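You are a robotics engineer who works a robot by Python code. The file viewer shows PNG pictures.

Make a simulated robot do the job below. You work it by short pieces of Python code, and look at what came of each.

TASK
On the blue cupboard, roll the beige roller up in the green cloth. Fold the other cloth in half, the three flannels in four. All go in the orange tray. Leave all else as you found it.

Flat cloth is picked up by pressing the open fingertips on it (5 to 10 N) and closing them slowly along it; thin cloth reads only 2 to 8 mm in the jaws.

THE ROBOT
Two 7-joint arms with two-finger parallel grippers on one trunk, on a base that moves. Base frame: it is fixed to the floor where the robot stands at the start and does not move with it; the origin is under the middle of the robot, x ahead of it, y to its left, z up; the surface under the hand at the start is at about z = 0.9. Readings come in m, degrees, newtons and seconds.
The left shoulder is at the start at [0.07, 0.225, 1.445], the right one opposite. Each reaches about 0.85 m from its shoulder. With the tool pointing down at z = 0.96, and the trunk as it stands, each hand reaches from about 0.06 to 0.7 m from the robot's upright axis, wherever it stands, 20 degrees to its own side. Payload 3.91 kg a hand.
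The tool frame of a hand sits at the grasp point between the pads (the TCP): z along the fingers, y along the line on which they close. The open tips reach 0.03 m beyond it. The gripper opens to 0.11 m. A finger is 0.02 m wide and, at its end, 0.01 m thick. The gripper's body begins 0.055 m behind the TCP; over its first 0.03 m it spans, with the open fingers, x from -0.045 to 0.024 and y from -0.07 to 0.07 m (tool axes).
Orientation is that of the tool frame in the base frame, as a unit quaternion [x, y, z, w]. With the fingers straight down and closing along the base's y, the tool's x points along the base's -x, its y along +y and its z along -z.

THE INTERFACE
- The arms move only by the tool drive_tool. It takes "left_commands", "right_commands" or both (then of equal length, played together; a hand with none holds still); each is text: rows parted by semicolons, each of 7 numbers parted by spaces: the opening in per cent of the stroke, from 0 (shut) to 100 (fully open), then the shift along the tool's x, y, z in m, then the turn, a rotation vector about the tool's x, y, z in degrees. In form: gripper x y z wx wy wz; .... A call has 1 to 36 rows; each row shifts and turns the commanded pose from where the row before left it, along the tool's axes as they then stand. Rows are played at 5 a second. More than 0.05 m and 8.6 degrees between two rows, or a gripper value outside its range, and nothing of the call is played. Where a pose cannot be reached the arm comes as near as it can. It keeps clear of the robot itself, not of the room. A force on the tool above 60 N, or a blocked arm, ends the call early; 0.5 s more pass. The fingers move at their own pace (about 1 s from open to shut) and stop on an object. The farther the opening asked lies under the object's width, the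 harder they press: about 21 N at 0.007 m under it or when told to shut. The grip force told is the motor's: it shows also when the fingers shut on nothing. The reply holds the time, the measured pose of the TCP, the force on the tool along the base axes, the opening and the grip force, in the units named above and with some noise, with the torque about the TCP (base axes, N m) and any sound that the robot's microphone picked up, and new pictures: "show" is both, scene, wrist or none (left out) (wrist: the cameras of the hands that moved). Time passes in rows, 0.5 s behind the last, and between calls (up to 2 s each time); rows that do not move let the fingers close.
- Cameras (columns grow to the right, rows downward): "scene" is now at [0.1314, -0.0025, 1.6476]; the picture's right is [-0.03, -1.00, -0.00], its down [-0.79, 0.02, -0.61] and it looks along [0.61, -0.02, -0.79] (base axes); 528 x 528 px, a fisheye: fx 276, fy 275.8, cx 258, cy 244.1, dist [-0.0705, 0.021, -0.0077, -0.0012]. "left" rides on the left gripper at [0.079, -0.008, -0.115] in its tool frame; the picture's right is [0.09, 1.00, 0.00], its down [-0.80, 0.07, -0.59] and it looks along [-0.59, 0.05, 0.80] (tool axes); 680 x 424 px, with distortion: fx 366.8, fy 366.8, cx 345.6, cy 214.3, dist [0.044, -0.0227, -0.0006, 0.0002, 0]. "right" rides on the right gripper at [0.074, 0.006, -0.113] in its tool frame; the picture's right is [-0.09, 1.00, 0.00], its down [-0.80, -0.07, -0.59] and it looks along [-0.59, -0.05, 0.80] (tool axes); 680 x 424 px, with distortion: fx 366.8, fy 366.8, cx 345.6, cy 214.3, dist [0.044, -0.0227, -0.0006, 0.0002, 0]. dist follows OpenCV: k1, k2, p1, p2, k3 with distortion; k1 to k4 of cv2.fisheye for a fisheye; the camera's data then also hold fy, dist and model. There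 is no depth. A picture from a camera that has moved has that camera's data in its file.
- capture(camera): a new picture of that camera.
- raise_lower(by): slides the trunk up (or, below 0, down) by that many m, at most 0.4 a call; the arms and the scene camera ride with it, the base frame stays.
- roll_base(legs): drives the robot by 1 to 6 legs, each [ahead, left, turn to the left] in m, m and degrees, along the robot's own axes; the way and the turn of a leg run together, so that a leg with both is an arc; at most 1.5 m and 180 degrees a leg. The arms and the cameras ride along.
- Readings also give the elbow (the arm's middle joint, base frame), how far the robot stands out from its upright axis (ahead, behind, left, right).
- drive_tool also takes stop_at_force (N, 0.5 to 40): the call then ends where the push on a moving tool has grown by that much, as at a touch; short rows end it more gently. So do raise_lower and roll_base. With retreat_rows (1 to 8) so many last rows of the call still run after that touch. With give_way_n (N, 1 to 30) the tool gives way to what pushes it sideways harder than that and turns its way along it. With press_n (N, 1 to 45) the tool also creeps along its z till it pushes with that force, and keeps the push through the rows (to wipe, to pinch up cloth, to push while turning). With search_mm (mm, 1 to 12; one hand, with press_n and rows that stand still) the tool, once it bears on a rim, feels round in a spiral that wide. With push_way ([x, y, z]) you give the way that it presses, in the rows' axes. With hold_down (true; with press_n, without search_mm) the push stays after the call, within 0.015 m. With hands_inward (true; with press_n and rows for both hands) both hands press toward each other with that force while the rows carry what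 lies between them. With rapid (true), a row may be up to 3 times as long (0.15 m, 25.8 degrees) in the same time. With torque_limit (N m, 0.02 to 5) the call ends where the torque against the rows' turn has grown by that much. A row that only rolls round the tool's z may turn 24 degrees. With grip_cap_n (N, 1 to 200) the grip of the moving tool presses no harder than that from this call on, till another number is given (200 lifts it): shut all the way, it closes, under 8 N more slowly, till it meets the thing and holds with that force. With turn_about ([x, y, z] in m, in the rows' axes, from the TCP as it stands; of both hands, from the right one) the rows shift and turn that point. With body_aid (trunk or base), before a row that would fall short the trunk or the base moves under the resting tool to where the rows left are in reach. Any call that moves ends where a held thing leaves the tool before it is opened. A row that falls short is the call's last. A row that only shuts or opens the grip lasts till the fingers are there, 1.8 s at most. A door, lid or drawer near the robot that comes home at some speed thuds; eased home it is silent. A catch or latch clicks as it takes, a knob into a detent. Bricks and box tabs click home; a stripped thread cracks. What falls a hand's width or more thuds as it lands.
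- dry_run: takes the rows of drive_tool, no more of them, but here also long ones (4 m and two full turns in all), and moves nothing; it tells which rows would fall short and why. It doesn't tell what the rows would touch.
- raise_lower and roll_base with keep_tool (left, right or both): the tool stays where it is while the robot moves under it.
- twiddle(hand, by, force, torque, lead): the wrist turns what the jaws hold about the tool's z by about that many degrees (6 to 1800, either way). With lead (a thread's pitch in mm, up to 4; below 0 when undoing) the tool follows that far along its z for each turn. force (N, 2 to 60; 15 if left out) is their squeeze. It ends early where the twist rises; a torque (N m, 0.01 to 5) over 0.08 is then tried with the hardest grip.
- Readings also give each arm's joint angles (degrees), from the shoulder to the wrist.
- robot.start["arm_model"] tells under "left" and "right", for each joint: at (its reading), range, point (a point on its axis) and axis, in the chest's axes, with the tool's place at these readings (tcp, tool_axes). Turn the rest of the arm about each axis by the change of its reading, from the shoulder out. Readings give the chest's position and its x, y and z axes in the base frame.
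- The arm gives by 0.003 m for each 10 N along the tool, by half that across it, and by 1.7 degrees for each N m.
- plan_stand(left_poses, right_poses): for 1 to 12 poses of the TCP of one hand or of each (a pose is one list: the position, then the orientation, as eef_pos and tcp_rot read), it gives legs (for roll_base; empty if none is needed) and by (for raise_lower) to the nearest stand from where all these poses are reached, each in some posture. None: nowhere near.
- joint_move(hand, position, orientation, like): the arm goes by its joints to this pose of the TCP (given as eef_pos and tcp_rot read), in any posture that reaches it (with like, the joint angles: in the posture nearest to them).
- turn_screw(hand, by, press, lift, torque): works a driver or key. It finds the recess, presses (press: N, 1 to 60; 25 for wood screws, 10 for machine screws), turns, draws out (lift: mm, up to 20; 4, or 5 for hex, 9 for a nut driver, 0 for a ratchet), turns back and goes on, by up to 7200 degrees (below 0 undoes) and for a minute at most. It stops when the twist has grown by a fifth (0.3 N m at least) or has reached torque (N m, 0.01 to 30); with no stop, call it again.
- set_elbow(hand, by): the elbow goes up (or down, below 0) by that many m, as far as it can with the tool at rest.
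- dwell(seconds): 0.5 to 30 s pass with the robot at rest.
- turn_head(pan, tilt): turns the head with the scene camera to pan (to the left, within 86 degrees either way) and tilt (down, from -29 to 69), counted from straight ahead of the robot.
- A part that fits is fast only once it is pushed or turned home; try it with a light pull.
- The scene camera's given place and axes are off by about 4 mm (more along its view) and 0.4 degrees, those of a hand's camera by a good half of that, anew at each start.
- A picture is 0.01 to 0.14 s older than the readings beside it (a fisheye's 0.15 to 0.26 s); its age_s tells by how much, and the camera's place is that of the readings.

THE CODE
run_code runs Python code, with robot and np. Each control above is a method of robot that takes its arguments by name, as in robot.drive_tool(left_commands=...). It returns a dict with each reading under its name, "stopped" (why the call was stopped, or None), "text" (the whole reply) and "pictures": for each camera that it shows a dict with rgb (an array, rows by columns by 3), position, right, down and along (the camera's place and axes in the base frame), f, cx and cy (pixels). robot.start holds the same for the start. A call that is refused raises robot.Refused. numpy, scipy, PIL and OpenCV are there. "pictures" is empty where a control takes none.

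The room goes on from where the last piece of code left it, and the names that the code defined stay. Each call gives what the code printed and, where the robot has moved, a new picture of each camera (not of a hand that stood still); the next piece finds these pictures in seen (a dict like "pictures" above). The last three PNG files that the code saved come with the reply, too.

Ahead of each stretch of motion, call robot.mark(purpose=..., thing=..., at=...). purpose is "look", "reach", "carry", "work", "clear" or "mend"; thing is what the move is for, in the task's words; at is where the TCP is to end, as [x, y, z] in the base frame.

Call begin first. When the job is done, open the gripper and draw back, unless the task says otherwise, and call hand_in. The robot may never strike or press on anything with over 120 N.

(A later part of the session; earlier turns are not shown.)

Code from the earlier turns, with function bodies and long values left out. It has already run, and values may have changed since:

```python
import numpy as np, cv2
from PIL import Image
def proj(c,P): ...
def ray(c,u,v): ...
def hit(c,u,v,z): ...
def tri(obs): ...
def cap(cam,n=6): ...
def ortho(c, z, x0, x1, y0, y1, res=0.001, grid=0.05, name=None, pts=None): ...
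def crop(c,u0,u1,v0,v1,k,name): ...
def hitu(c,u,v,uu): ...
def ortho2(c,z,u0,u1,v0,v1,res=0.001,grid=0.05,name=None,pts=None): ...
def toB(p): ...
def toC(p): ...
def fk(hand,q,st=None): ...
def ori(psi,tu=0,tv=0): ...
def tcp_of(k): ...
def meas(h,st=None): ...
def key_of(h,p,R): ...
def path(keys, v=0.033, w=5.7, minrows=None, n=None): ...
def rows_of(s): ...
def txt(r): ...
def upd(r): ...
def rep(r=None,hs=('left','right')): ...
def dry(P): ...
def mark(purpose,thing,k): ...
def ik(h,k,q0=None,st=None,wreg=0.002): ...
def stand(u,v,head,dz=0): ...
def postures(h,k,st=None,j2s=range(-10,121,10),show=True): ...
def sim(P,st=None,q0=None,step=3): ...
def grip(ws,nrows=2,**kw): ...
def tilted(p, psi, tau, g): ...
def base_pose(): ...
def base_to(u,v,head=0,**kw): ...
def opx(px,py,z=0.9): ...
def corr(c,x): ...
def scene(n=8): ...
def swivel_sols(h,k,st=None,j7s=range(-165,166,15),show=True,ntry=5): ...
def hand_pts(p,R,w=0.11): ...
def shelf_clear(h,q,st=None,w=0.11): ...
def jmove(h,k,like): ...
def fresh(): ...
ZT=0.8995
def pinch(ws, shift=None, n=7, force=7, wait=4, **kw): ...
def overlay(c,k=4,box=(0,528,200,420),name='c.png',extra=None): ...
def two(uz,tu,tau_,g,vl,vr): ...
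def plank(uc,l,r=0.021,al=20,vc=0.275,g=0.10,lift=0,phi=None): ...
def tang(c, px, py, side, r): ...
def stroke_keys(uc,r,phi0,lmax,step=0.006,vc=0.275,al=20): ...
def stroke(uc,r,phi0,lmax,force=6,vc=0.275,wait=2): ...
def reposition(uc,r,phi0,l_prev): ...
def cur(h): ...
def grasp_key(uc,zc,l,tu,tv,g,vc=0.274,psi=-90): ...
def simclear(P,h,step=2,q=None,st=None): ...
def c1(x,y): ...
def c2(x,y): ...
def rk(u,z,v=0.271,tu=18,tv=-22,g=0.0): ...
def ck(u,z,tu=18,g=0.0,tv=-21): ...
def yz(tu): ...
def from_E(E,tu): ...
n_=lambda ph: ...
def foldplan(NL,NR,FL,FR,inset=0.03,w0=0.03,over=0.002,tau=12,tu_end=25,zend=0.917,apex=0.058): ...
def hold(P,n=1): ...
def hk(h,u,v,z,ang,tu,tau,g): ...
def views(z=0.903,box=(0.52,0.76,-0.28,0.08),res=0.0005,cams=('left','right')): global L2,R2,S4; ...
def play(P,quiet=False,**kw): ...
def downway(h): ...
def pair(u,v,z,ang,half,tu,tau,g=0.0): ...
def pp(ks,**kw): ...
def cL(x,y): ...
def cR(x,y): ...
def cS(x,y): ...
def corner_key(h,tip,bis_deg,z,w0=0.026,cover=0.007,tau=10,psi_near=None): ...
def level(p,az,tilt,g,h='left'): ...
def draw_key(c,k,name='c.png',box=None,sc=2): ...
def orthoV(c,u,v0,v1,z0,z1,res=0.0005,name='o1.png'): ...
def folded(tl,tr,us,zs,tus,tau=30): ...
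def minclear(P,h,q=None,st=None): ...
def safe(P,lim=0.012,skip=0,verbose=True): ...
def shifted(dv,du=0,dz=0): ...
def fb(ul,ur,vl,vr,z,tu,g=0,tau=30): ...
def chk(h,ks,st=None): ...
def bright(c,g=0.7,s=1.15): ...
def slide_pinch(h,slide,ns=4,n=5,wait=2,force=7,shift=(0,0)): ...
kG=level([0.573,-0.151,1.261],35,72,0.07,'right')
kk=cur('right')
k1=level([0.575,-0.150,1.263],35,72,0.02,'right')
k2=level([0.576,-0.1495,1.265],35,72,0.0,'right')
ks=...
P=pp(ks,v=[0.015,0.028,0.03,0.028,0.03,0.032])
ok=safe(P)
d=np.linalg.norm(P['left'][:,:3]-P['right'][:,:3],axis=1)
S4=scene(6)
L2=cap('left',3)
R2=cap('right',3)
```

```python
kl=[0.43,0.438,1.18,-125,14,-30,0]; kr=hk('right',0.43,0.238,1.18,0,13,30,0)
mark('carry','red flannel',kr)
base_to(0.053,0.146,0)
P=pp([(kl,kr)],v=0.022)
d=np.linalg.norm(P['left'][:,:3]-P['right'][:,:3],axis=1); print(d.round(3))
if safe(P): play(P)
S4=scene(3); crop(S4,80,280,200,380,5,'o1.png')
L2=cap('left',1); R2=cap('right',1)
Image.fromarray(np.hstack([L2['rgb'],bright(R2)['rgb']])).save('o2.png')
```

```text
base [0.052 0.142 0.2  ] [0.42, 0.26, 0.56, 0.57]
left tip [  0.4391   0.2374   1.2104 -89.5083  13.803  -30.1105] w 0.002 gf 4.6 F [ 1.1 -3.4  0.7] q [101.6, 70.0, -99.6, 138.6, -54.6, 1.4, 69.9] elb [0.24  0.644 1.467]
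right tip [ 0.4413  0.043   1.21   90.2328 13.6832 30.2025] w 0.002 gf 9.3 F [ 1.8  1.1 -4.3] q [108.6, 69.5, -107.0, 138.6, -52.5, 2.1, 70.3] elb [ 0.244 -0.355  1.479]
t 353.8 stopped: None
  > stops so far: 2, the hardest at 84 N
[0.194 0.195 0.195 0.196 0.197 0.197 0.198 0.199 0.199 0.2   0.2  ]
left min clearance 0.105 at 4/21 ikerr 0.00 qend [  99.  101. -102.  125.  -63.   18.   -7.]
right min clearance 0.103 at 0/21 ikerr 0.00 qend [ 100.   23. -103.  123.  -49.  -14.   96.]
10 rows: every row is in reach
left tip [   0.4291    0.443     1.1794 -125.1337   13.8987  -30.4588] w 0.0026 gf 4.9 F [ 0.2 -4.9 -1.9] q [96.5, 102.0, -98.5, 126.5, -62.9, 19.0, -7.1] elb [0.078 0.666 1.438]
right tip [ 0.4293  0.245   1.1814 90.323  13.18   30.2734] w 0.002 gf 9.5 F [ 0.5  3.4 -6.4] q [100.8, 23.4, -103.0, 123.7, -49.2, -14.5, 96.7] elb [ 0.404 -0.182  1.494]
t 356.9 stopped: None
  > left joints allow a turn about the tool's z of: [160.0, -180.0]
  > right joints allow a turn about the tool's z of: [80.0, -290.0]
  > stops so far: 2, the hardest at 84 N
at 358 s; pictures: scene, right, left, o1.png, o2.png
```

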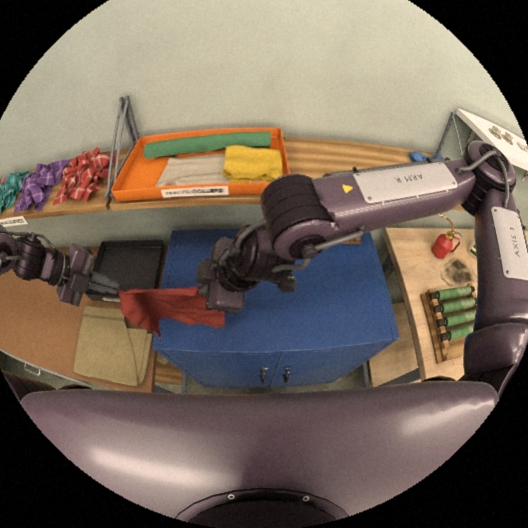

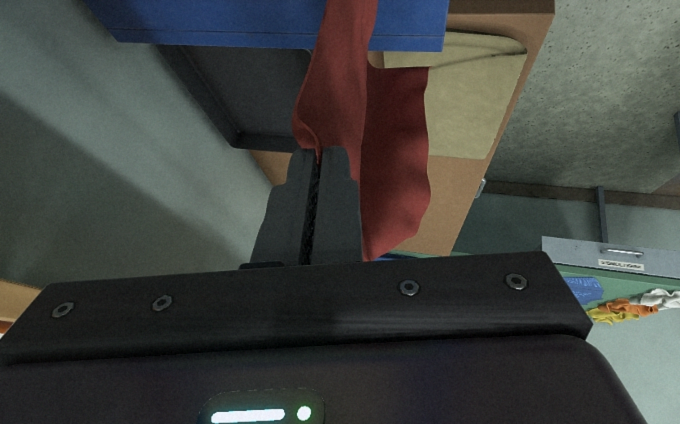

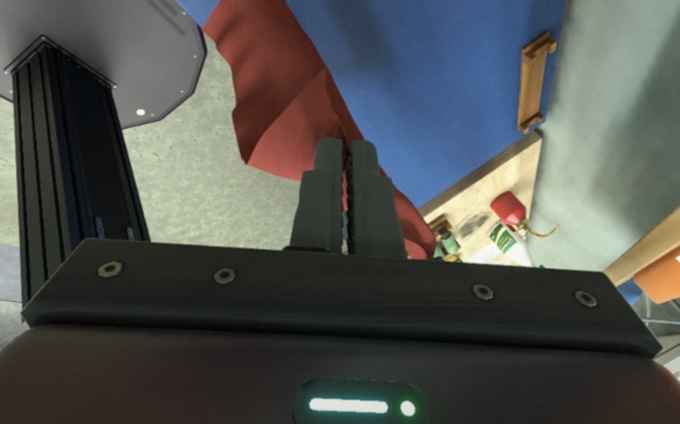

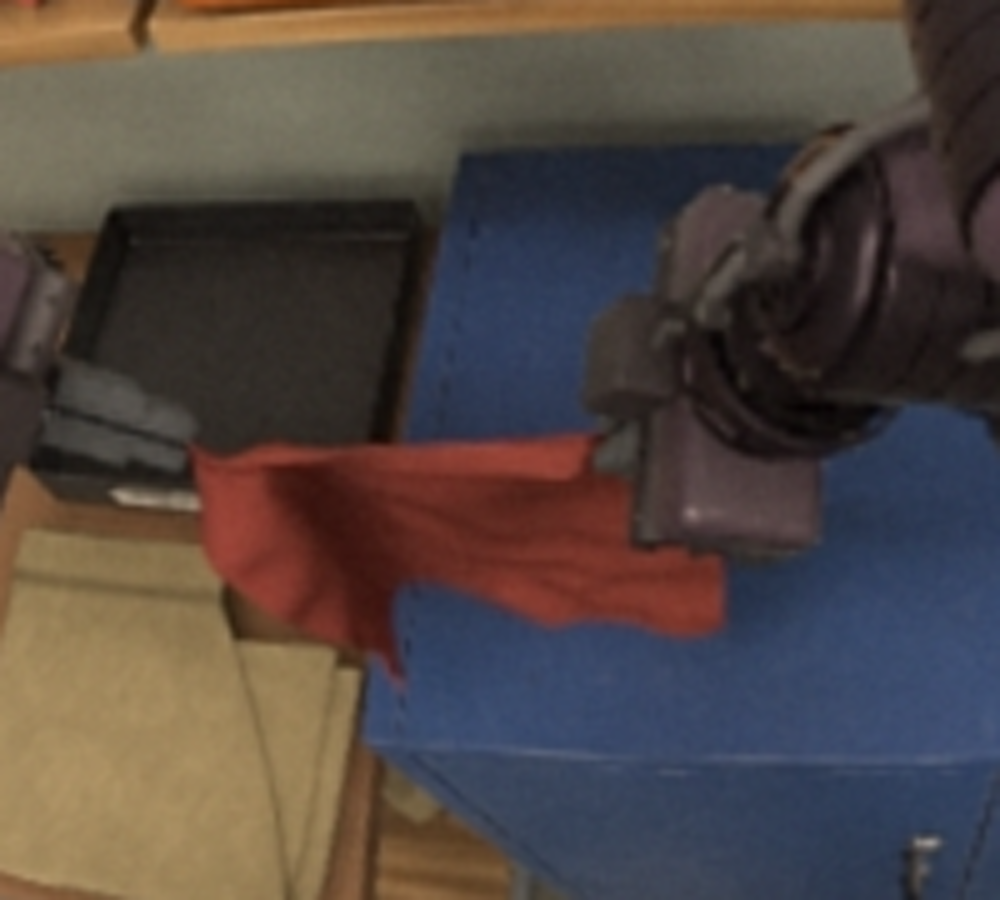

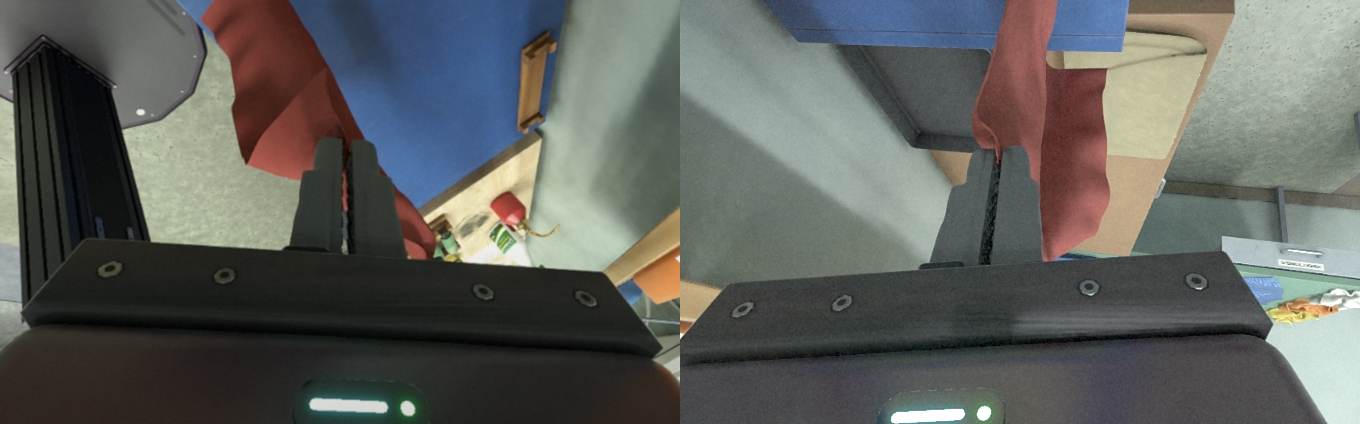

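```python
def rp(u,z,tu,vl,psil=-95,span=0.199): return [u,vl,z,psil,tu,-30,0],hk('right',u,vl-span,z,0,tu,30,0)
ks=[rp(0.43,1.162,12,0.475,-112),rp(0.445,1.135,14,0.48,-103),rp(0.49,1.098,19,0.478,-98),rp(0.525,1.068,23,0.468,-95)]
P=pp(ks,v=0.016)
if safe(P): mark('work','red flannel',ks[-1][1]); play(P)
S4=scene(4); crop(S4,80,280,200,380,5,'o1.png')
L2=cap('left',2); R2=cap('right',2)
Image.fromarray(np.hstack([L2['rgb'],bright(R2)['rgb']])).save('o2.png')
```

```text
left min clearance 0.064 at 22/23 ikerr 0.00 qend [  86.   85. -113.  105.  -32.   14.   15.]
right min clearance 0.061 at 22/23 ikerr 0.00 qend [  89.   15. -117.  101.  -29.  -24.   76.]
11 rows: every row is in reach
left tip [  0.5251   0.4684   1.0677 -95.3149  22.9447 -30.219 ] w 0.002 gf 4.8 F [-0.3 -4.4  1.7] q [86.7, 86.0, -114.0, 105.5, -32.2, 14.5, 14.3] elb [0.159 0.667 1.435]
right tip [ 0.5241  0.268   1.0664 89.9078 22.7327 29.8553] w 0.002 gf 9.8 F [ 3.7  3.  -4.8] q [88.9, 14.7, -116.5, 101.8, -29.6, -25.0, 76.6] elb [ 0.419 -0.139  1.431]
t 361.5 stopped: None
  > left joints allow a turn about the tool's z of: [180.0, -150.0]
  > right joints allow a turn about the tool's z of: [200.0, -280.0]
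  > stops so far: 2, the hardest at 84 N
at 363 s; pictures: scene, right, left, o1.png, o2.png
```

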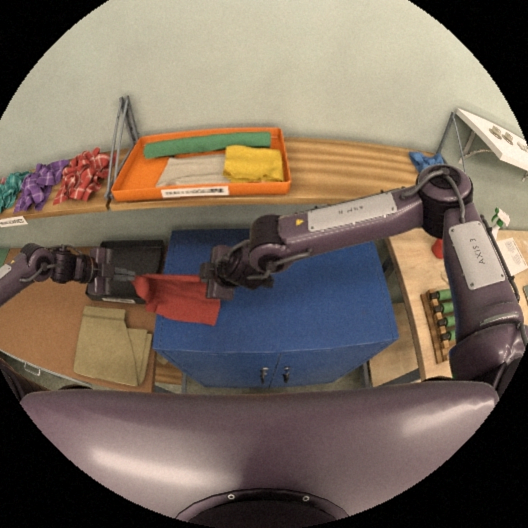

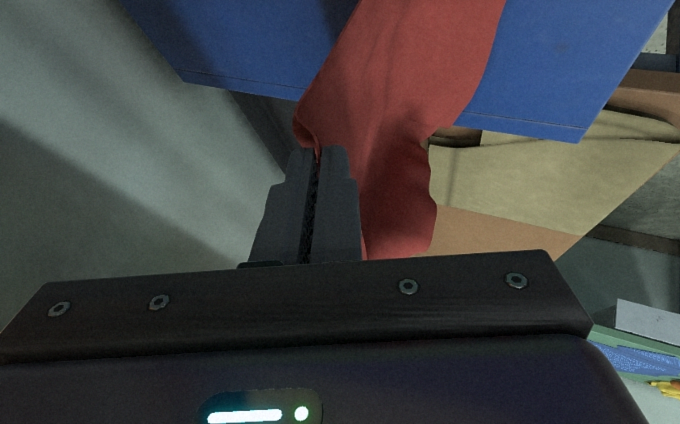

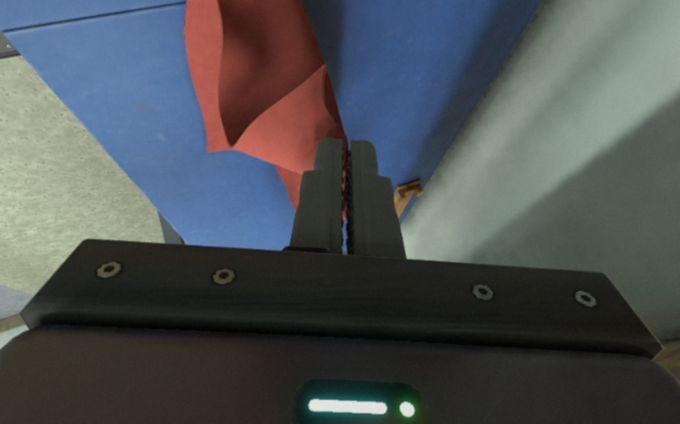

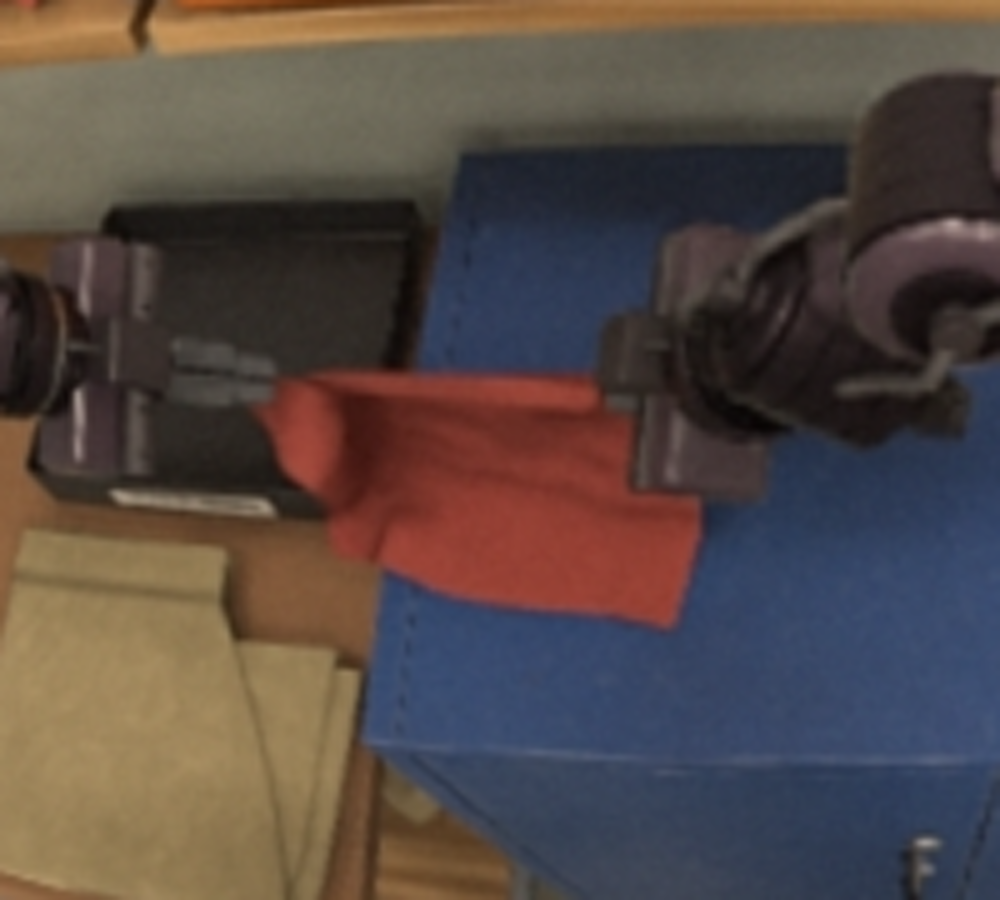

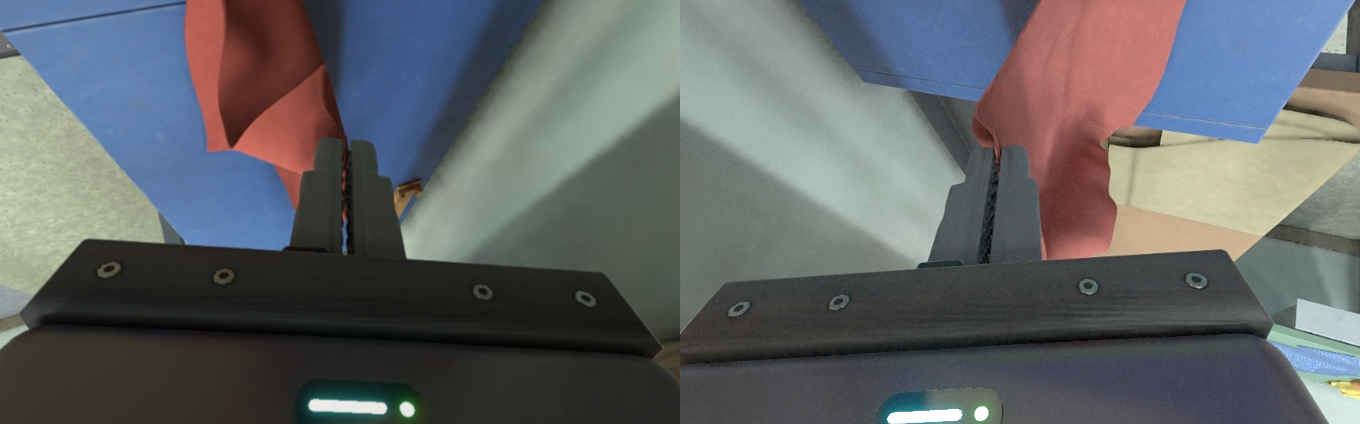

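```python
ks=[rp(0.565,1.04,27,0.445),rp(0.61,1.005,31,0.43),rp(0.64,0.98,33,0.428)]
P=pp(ks,v=0.016)
if safe(P): mark('work','red flannel',ks[-1][1]); play(P)
views(0.9015,(0.40,0.72,0.16,0.54),0.0006,('left','right'))
Image.fromarray(np.hstack([L2['rgb'],bright(R2)['rgb']])).save('o2.png')
```

```text
left min clearance 0.057 at 14/21 ikerr 0.00 qend [  71.   59. -115.   80.   -6.   12.   20.]
right min clearance 0.040 at 18/21 ikerr 0.00 qend [  79.   11. -126.   76.   -8.  -19.   60.]
10 rows: every row is in reach
left tip [  0.6408   0.429    0.9798 -94.9117  32.9431 -29.9147] w 0.002 gf 4.7 F [-1.6 -4.5  0.1] q [71.9, 60.0, -115.8, 80.9, -5.3, 12.0, 20.2] elb [0.276 0.62  1.388]
right tip [ 0.6396  0.2288  0.9807 89.735  32.9338 29.8416] w 0.002 gf 9.6 F [-0.  2. -5.] q [78.2, 12.1, -125.2, 77.3, -8.4, -20.4, 58.6] elb [ 0.413 -0.127  1.376]
t 365.1 stopped: None
  > left joints allow a turn about the tool's z of: [200.0, -170.0]
  > right joints allow a turn about the tool's z of: [220.0, -250.0]
  > stops so far: 2, the hardest at 84 N
at 365 s; pictures: scene, right, left, o1.png, o2.png
```

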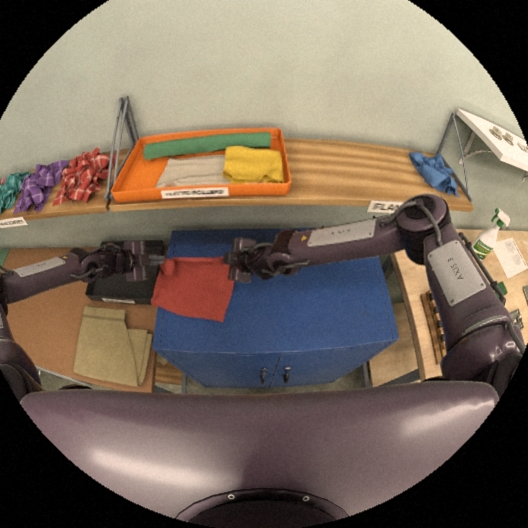

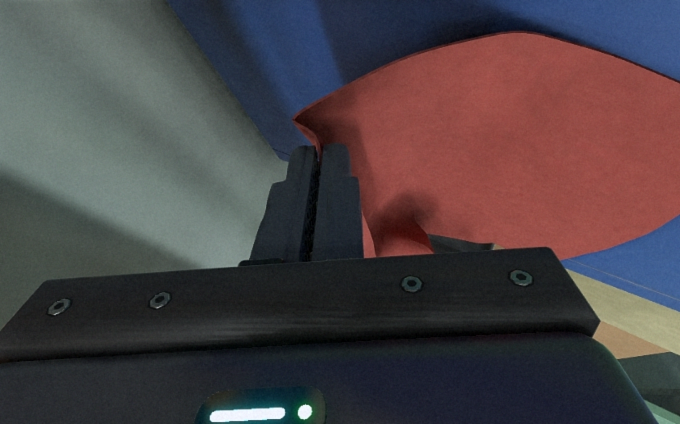

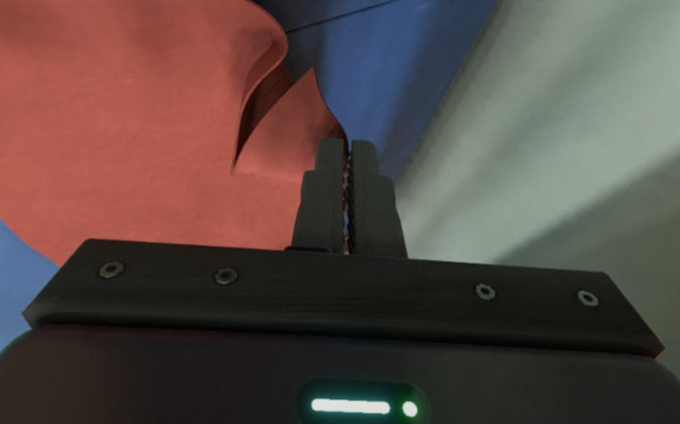

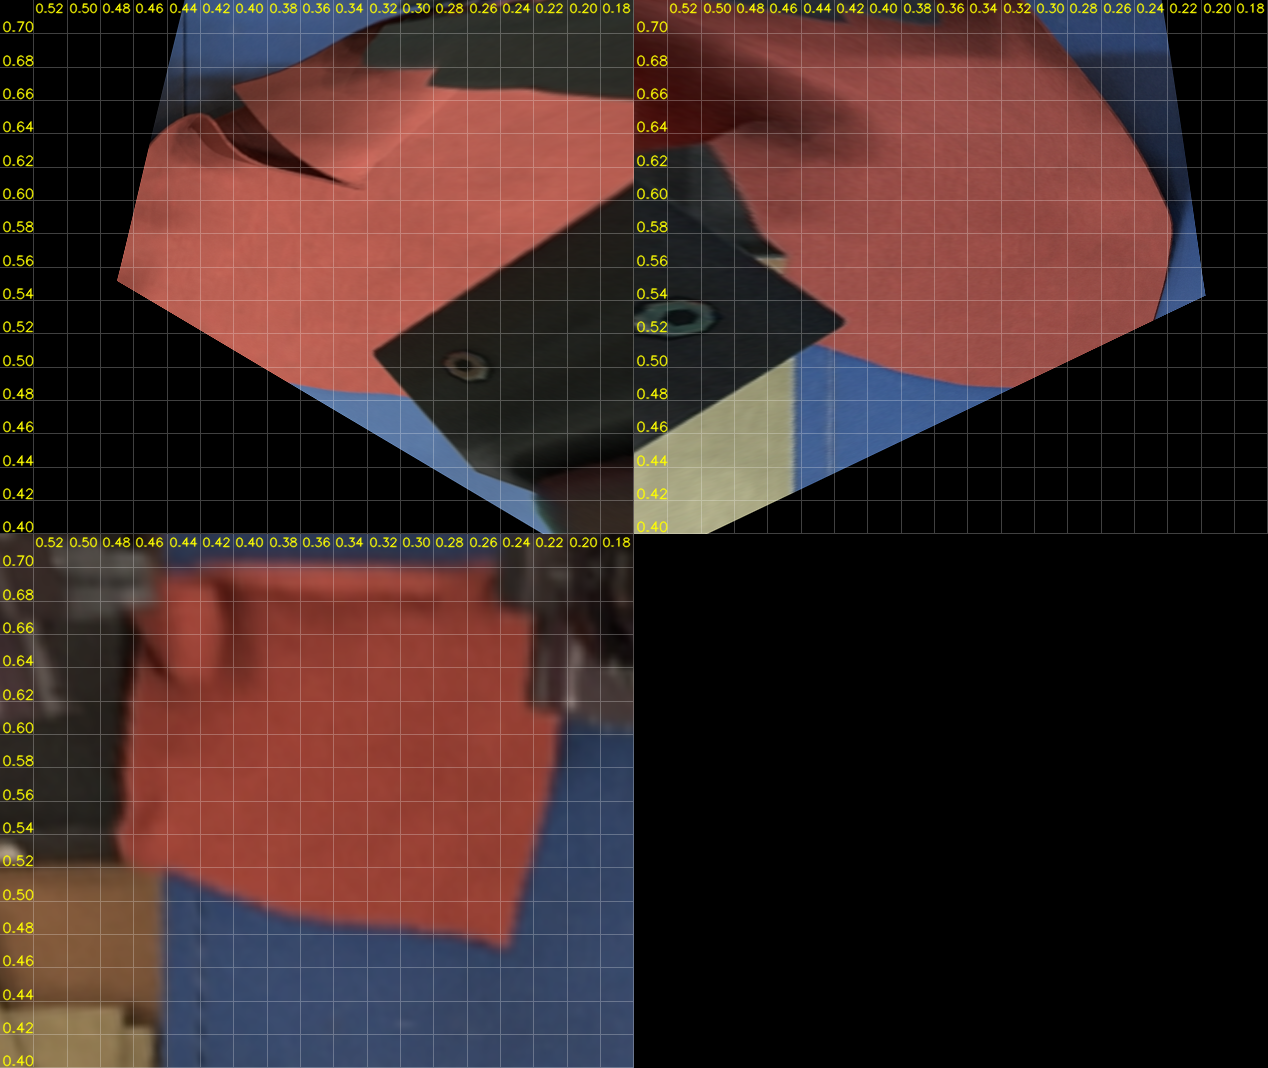

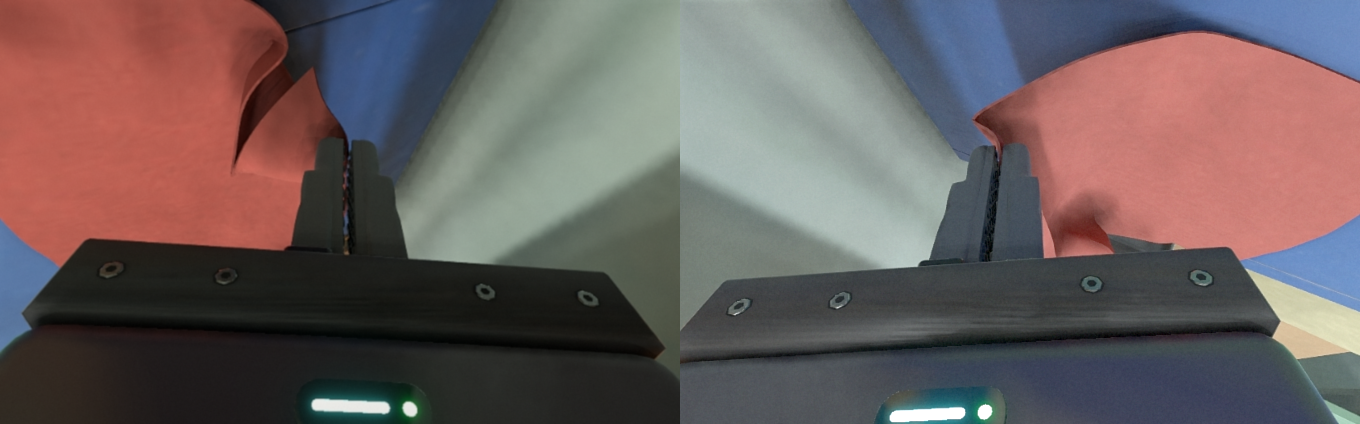

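```python
Cr=np.array([0.472,0.234]); an=-12; e1=np.array([np.cos(np.radians(an)),np.sin(np.radians(an))]); e2=np.array([-e1[1],e1[0]])
def fs(sl,sr,lat,h,tu,gl=0,gr=0,hl=None):
    pl=Cr+sl*e1+(0.215+lat)*e2; pr=Cr+sr*e1+(0.017+lat)*e2
    return hk('left',*pl,ZT+(hl or h),an,tu,30,gl),hk('right',*pr,ZT+h,an,tu,30,gr)
ks=[fs(0.10,0.118,0.012,0.088,33),fs(0.06,0.064,0.024,0.078,33),fs(0.03,0.034,0.026,0.048,33),fs(0.02,0.026,0.018,0.027,33),fs(0.015,0.021,0.002,0.017,33)]
P=pp(ks,v=[0.02,0.02,0.016,0.013,0.012])
d=np.linalg.norm(P['left'][:,:3]-P['right'][:,:3],axis=1); print(d.round(3))
if safe(P): mark('work','red flannel',ks[-1][1]); play(P)
views(0.903,(0.40,0.72,0.16,0.54),0.0006,('left','right'))
Image.fromarray(np.hstack([L2['rgb'],bright(R2)['rgb']])).save('o2.png')
```

```text
[0.2   0.2   0.199 0.199 0.198 0.198 0.198 0.198 0.198 0.198 0.198 0.198 0.198]
left min clearance 0.057 at 4/25 ikerr 0.00 qend [  63.   64. -121.   81.    4.   21.   12.]
right min clearance 0.040 at 0/25 ikerr 0.00 qend [  68.    5. -132.   87.   -3.  -50.   69.]
12 rows: every row is in reach
left tip [   0.5313    0.443     0.9164 -102.0033   26.3773  -35.8983] w 0.002 gf 4.8 F [-1.5 -3.2 -0.1] q [63.7, 64.7, -121.9, 82.4, 4.3, 20.1, 11.8] elb [0.244 0.634 1.373]
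right tip [ 0.497   0.2462  0.9155 78.2562 38.5667 22.6287] w 0.002 gf 9.9 F [ 1.2  2.1 -3.9] q [67.8, 5.4, -132.1, 87.5, -2.4, -50.4, 68.1] elb [ 0.397 -0.093  1.321]
t 367.9 stopped: None
  > left joints allow a turn about the tool's z of: [190.0, -180.0]
  > right joints allow a turn about the tool's z of: [230.0, -270.0]
  > stops so far: 2, the hardest at 84 N
at 368 s; pictures: scene, right, left, o1.png, o2.png
```

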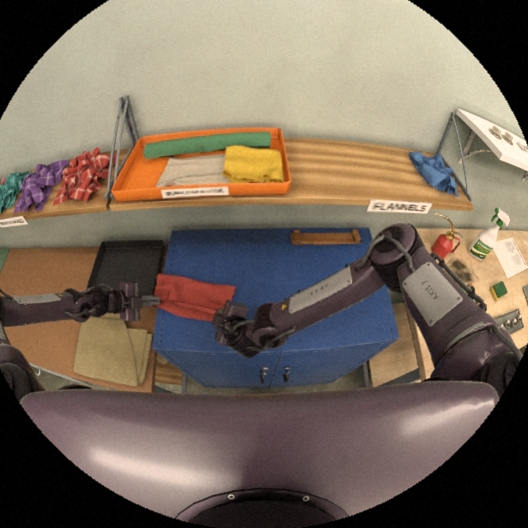

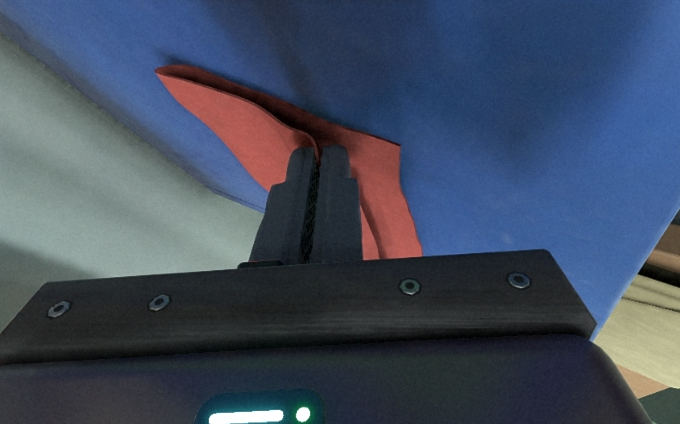

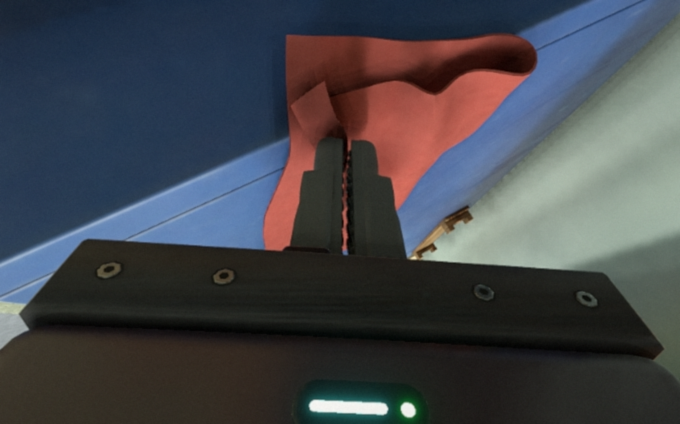

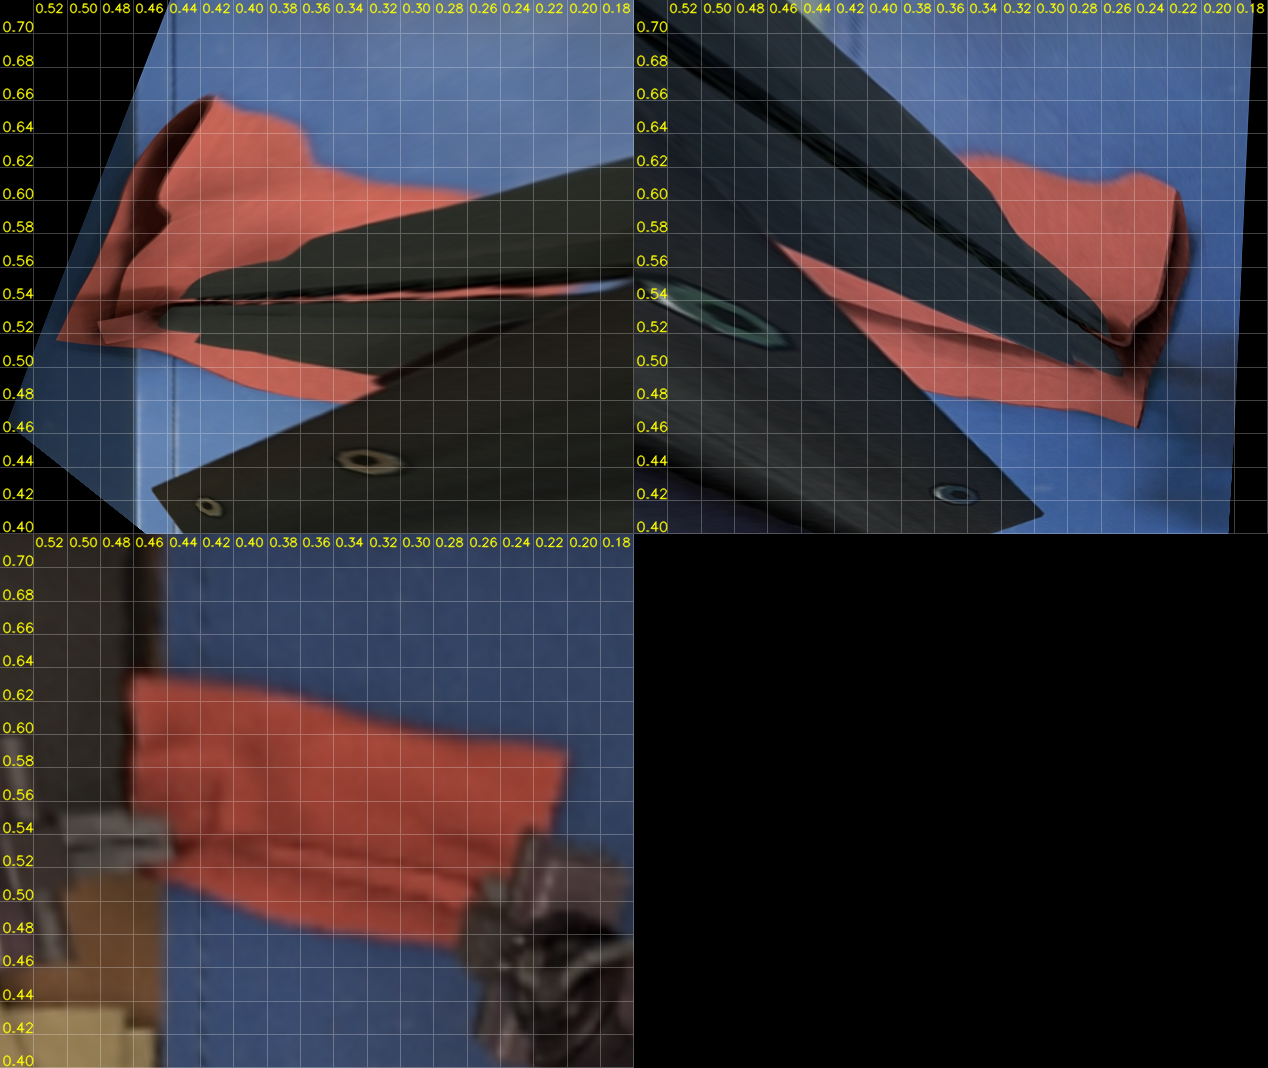

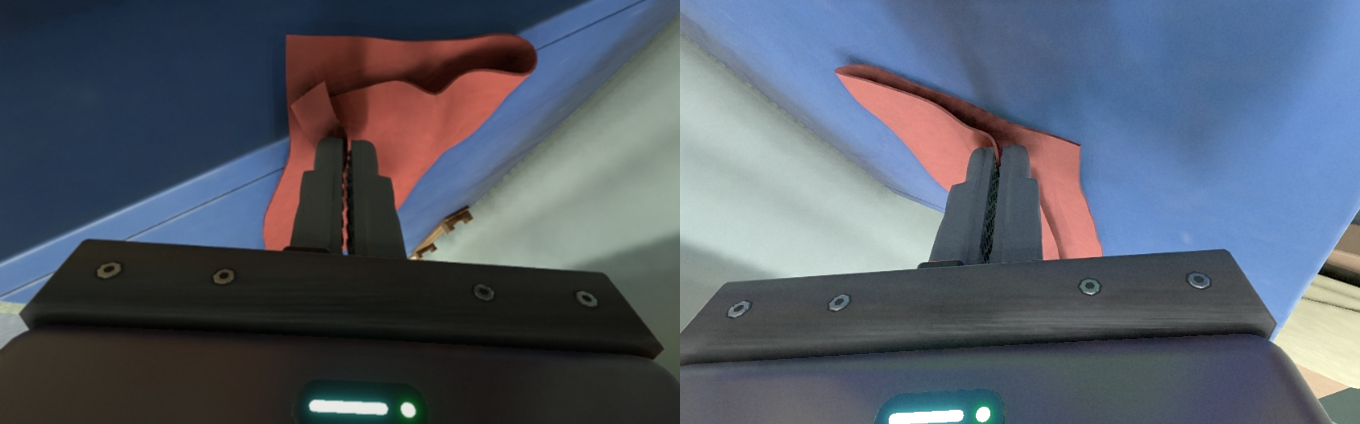

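```python
for az,tilt in [(-75,70),(-70,66),(-75,62),(-80,60)]:
    chk('left',[level([0.55,0.525,0.915],az,tilt-4,0.06),level([0.574,0.451,0.899],az,tilt,0.06)])
a0=fs(0.006,0.011,0.002,0.016,33)
a=fs(0.003,0.007,0.002,0.018,33,0.026,0.026)
b=fs(-0.012,-0.014,0.002,0.045,30,0.035,0.03); b=(list(b[0]),list(b[1])); b[0][1]+=0.028; b[1][1]-=0.016
c=([0.52,0.52,0.955,-125,20,-47,0.05],hk('right',0.46,0.12,1.00,0,20,24,0.03))
d=(level([0.55,0.53,0.918],-73,62,0.065),hk('right',0.46,-0.04,1.06,0,14,20,0.03))
P=pp([a0,a,b,c,d],v=[0.012,0.02,0.02,0.035,0.038],minrows=[1.5,3,2,2,2])
ok=safe(P)
```

```text
[   0.55     0.525    0.915 -165.      17.082  -63.751    0.06 ] [ 41.  35. -95.   7.   0.  88. -48.] 1.08 clr 0.184 [[0.29, 0.53, 1.25], [0.45, 0.68, 1.06]]
[   0.574    0.451    0.899 -165.      18.117  -67.615    0.06 ] [ 40.  28. -92.   7.  -0.  84. -48.] 1.2 clr 0.186 [[0.3, 0.5, 1.24], [0.47, 0.62, 1.04]]
[   0.55     0.525    0.915 -160.      21.205  -58.261    0.06 ] [ 41.  43. -98.  23.  14.  77. -34.] 0.01 clr 0.189 [[0.27, 0.56, 1.27], [0.43, 0.68, 1.06]]
[   0.574    0.451    0.899 -160.      22.573  -62.02     0.06 ] [ 40.  36. -95.  21.  13.  73. -34.] 0.0 clr 0.2 [[0.28, 0.53, 1.25], [0.45, 0.62, 1.03]]
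[   0.55     0.525    0.915 -165.      15.012  -56.024    0.06 ] [  45.   43. -106.   22.   13.   77.  -35.] 0.01 clr 0.17 [[0.28, 0.56, 1.28], [0.45, 0.68, 1.08]]
[   0.574    0.451    0.899 -165.      16.047  -59.887    0.06 ] [  43.   35. -103.   20.   12.   74.  -35.] 0.0 clr 0.179 [[0.29, 0.53, 1.26], [0.47, 0.62, 1.05]]
[   0.55     0.525    0.915 -170.       9.724  -55.149    0.06 ] [  47.   38. -109.   15.    8.   82.  -40.] 0.02 clr 0.154 [[0.3, 0.54, 1.27], [0.47, 0.68, 1.08]]
[   0.574    0.451    0.899 -170.      10.419  -59.088    0.06 ] [  45.   28. -105.    7.    1.   82.  -45.] 0.03 clr 0.157 [[0.31, 0.49, 1.25], [0.49, 0.61, 1.06]]
left min clearance 0.143 at 22/39 ikerr 0.01 qend [ 41.  36. -97.   8.   6.  86. -41.]
right min clearance 0.102 at 38/39 ikerr 0.00 qend [ 111.   65. -142.  125.  -33.   -9.   49.]
19 rows: every row is in reach
at 368 s; pictures: scene
```

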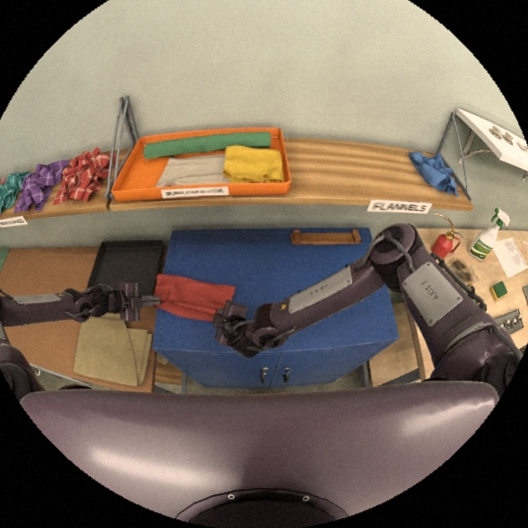

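```python
d=(level([0.547,0.52,0.92],-70,60,0.065),hk('right',0.46,-0.04,1.06,0,14,20,0.03))
P=pp([a0,a,b,c,d],v=[0.012,0.02,0.02,0.035,0.038],minrows=[1.5,3,2,2,2])
if safe(P): mark('clear','red flannel',d[0]); play(P)
views(0.903,(0.42,0.72,0.16,0.54),0.0006,('left',))
Image.fromarray(cv2.resize(L2['rgb'],None,fx=2,fy=2,interpolation=cv2.INTER_CUBIC)).save('o3.png')
crop(S4,140,245,265,330,12,'o2.png'); Lprev=L2
```

```text
left min clearance 0.143 at 21/37 ikerr 0.00 qend [  43.   48. -106.   32.   24.   70.  -24.]
right min clearance 0.102 at 36/37 ikerr 0.00 qend [ 111.   65. -142.  125.  -33.   -9.   49.]
18 rows: every row is in reach
left tip [   0.5486    0.5171    0.9204 -159.6954   20.6902  -56.5552] w 0.0648 gf 0.1 F [-1.2 -0.4 -2.4] q [43.8, 49.1, -106.7, 33.9, 24.8, 68.9, -24.1] elb [0.263 0.584 1.289]
right tip [ 0.4597 -0.0426  1.06   89.7509 13.9267 19.898 ] w 0.0296 gf 0.0 F [ 1.7 -2.2 -6.4] q [95.7, 71.2, -123.0, 125.2, -41.0, -11.1, 45.6] elb [ 0.24  -0.359  1.446]
t 373.5 stopped: None
  > left joints allow a turn about the tool's z of: [170.0, -260.0]
  > right joints allow a turn about the tool's z of: [130.0, -220.0]
  > stops so far: 2, the hardest at 84 N
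at 374 s; pictures: scene, right, left, o1.png, o3.png, o2.png
```

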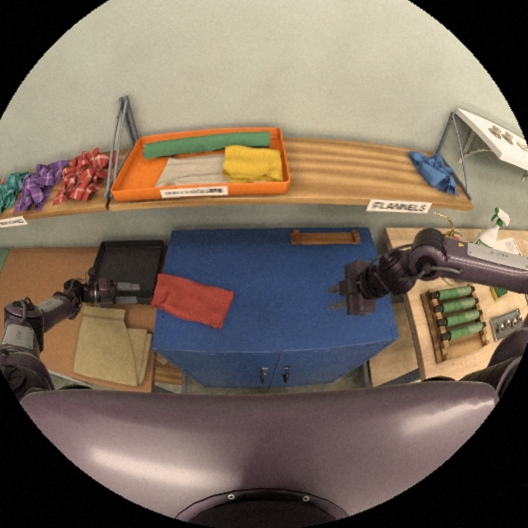

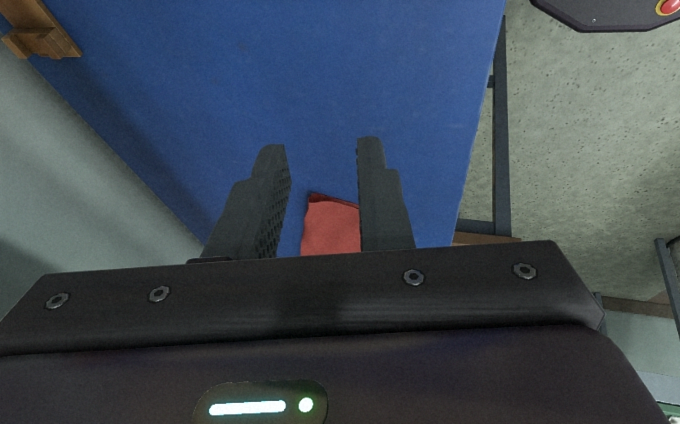

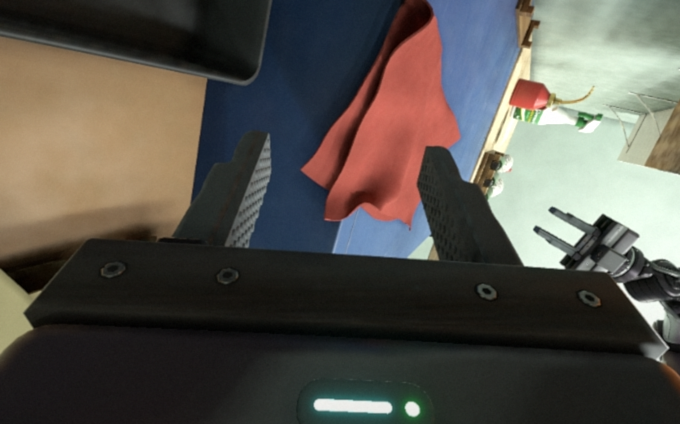

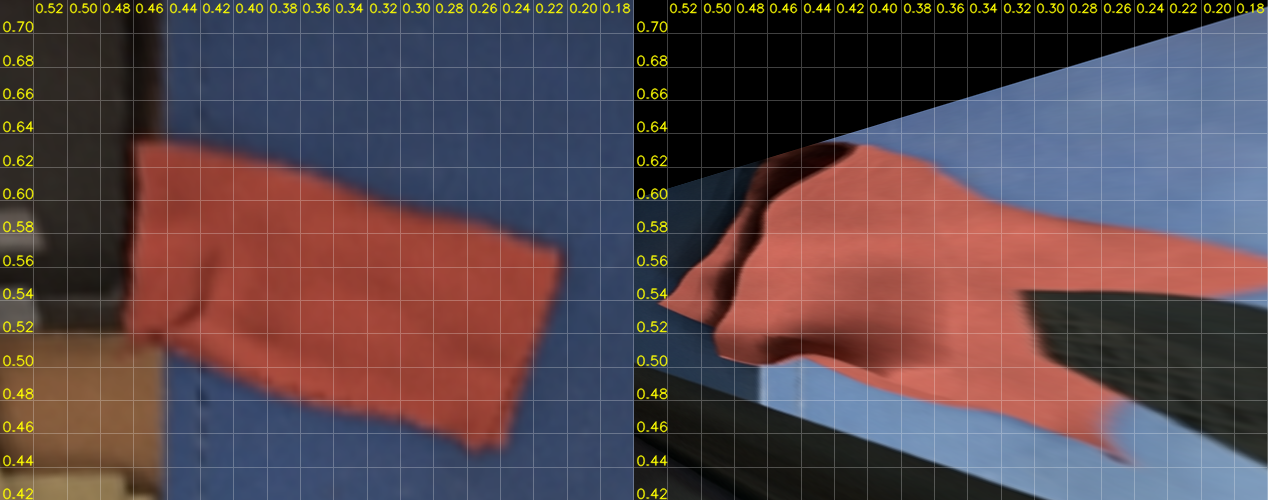

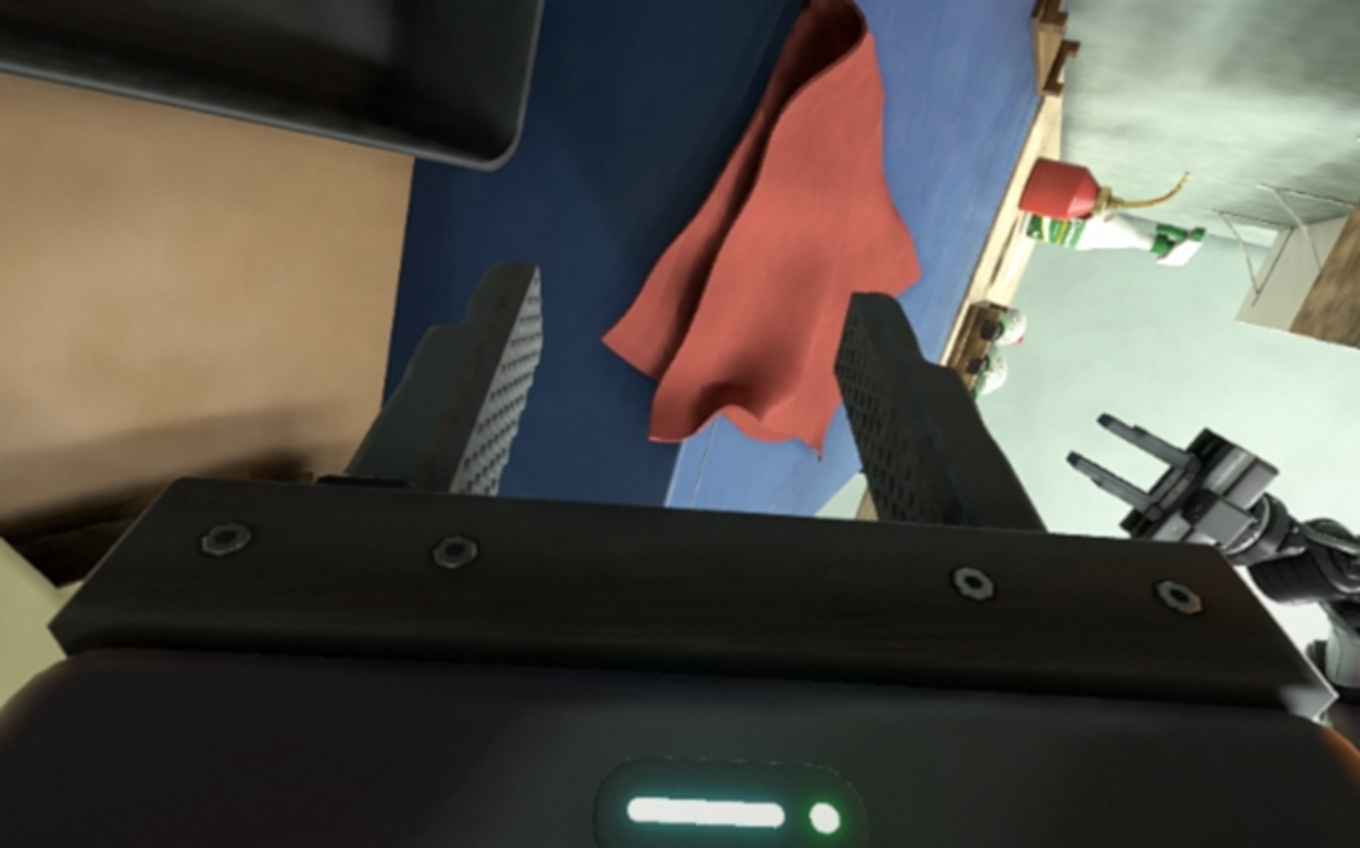

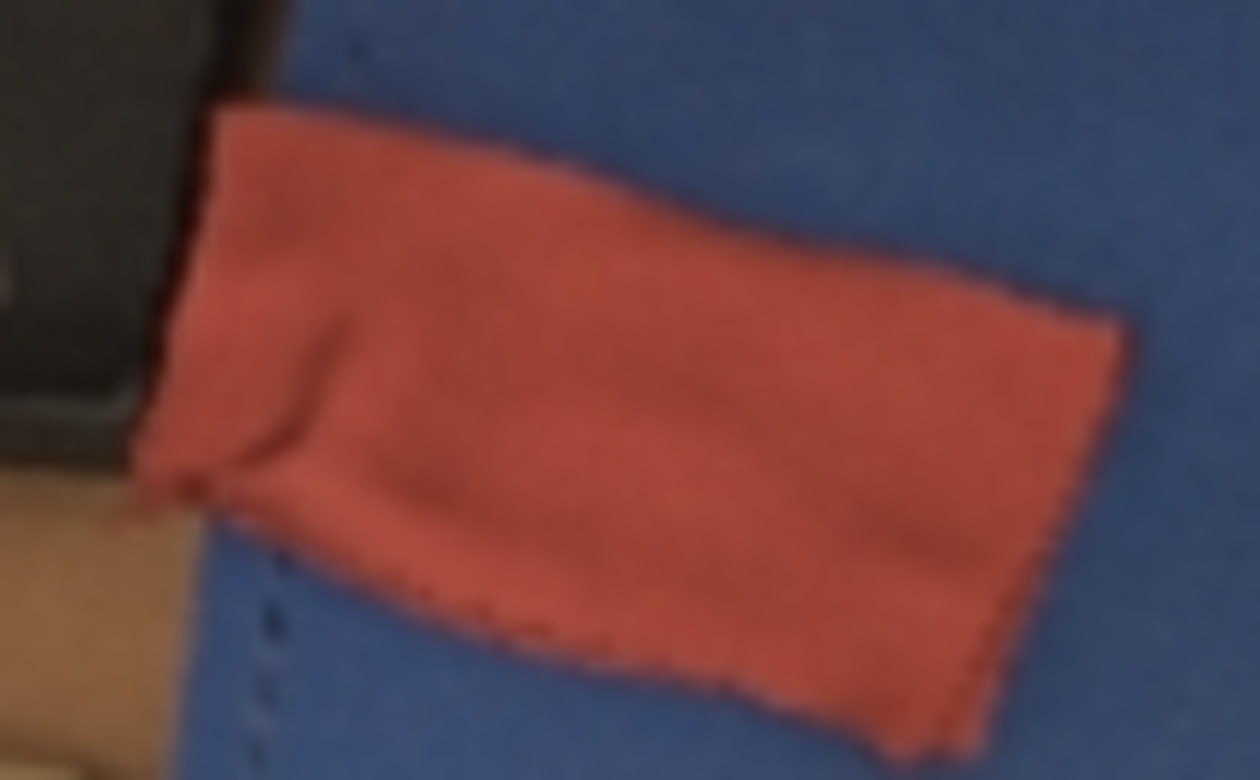

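```python
kG=level([0.568,0.452,0.899],-71,66,0.055)
P=path({'left':[kG]},v=0.02)
if safe(P):
    mark('reach','red flannel',kG); play(P)
    L2=cap('left',4); kk=cur('left'); kk[6]=0; draw_key(L2,kk,'o1.png',(200,500,0,260),4)
```

```text
left min clearance 0.179 at 0/9 ikerr 0.00 qend [ 39.  35. -96.  19.  19.  75. -30.]
4 rows: every row is in reach
left tip [   0.5677    0.4515    0.8981 -160.7185   21.3062  -61.8583] w 0.0547 gf 0.1 F [-0.8  0.4 -1.3] q [39.2, 37.4, -98.4, 23.4, 21.5, 72.5, -27.7] elb [0.277 0.536 1.25 ]
t 374.8 stopped: None
  > left joints allow a turn about the tool's z of: [150.0, -240.0]
  > stops so far: 2, the hardest at 84 N
at 375 s; pictures: scene, left, o1.png
```

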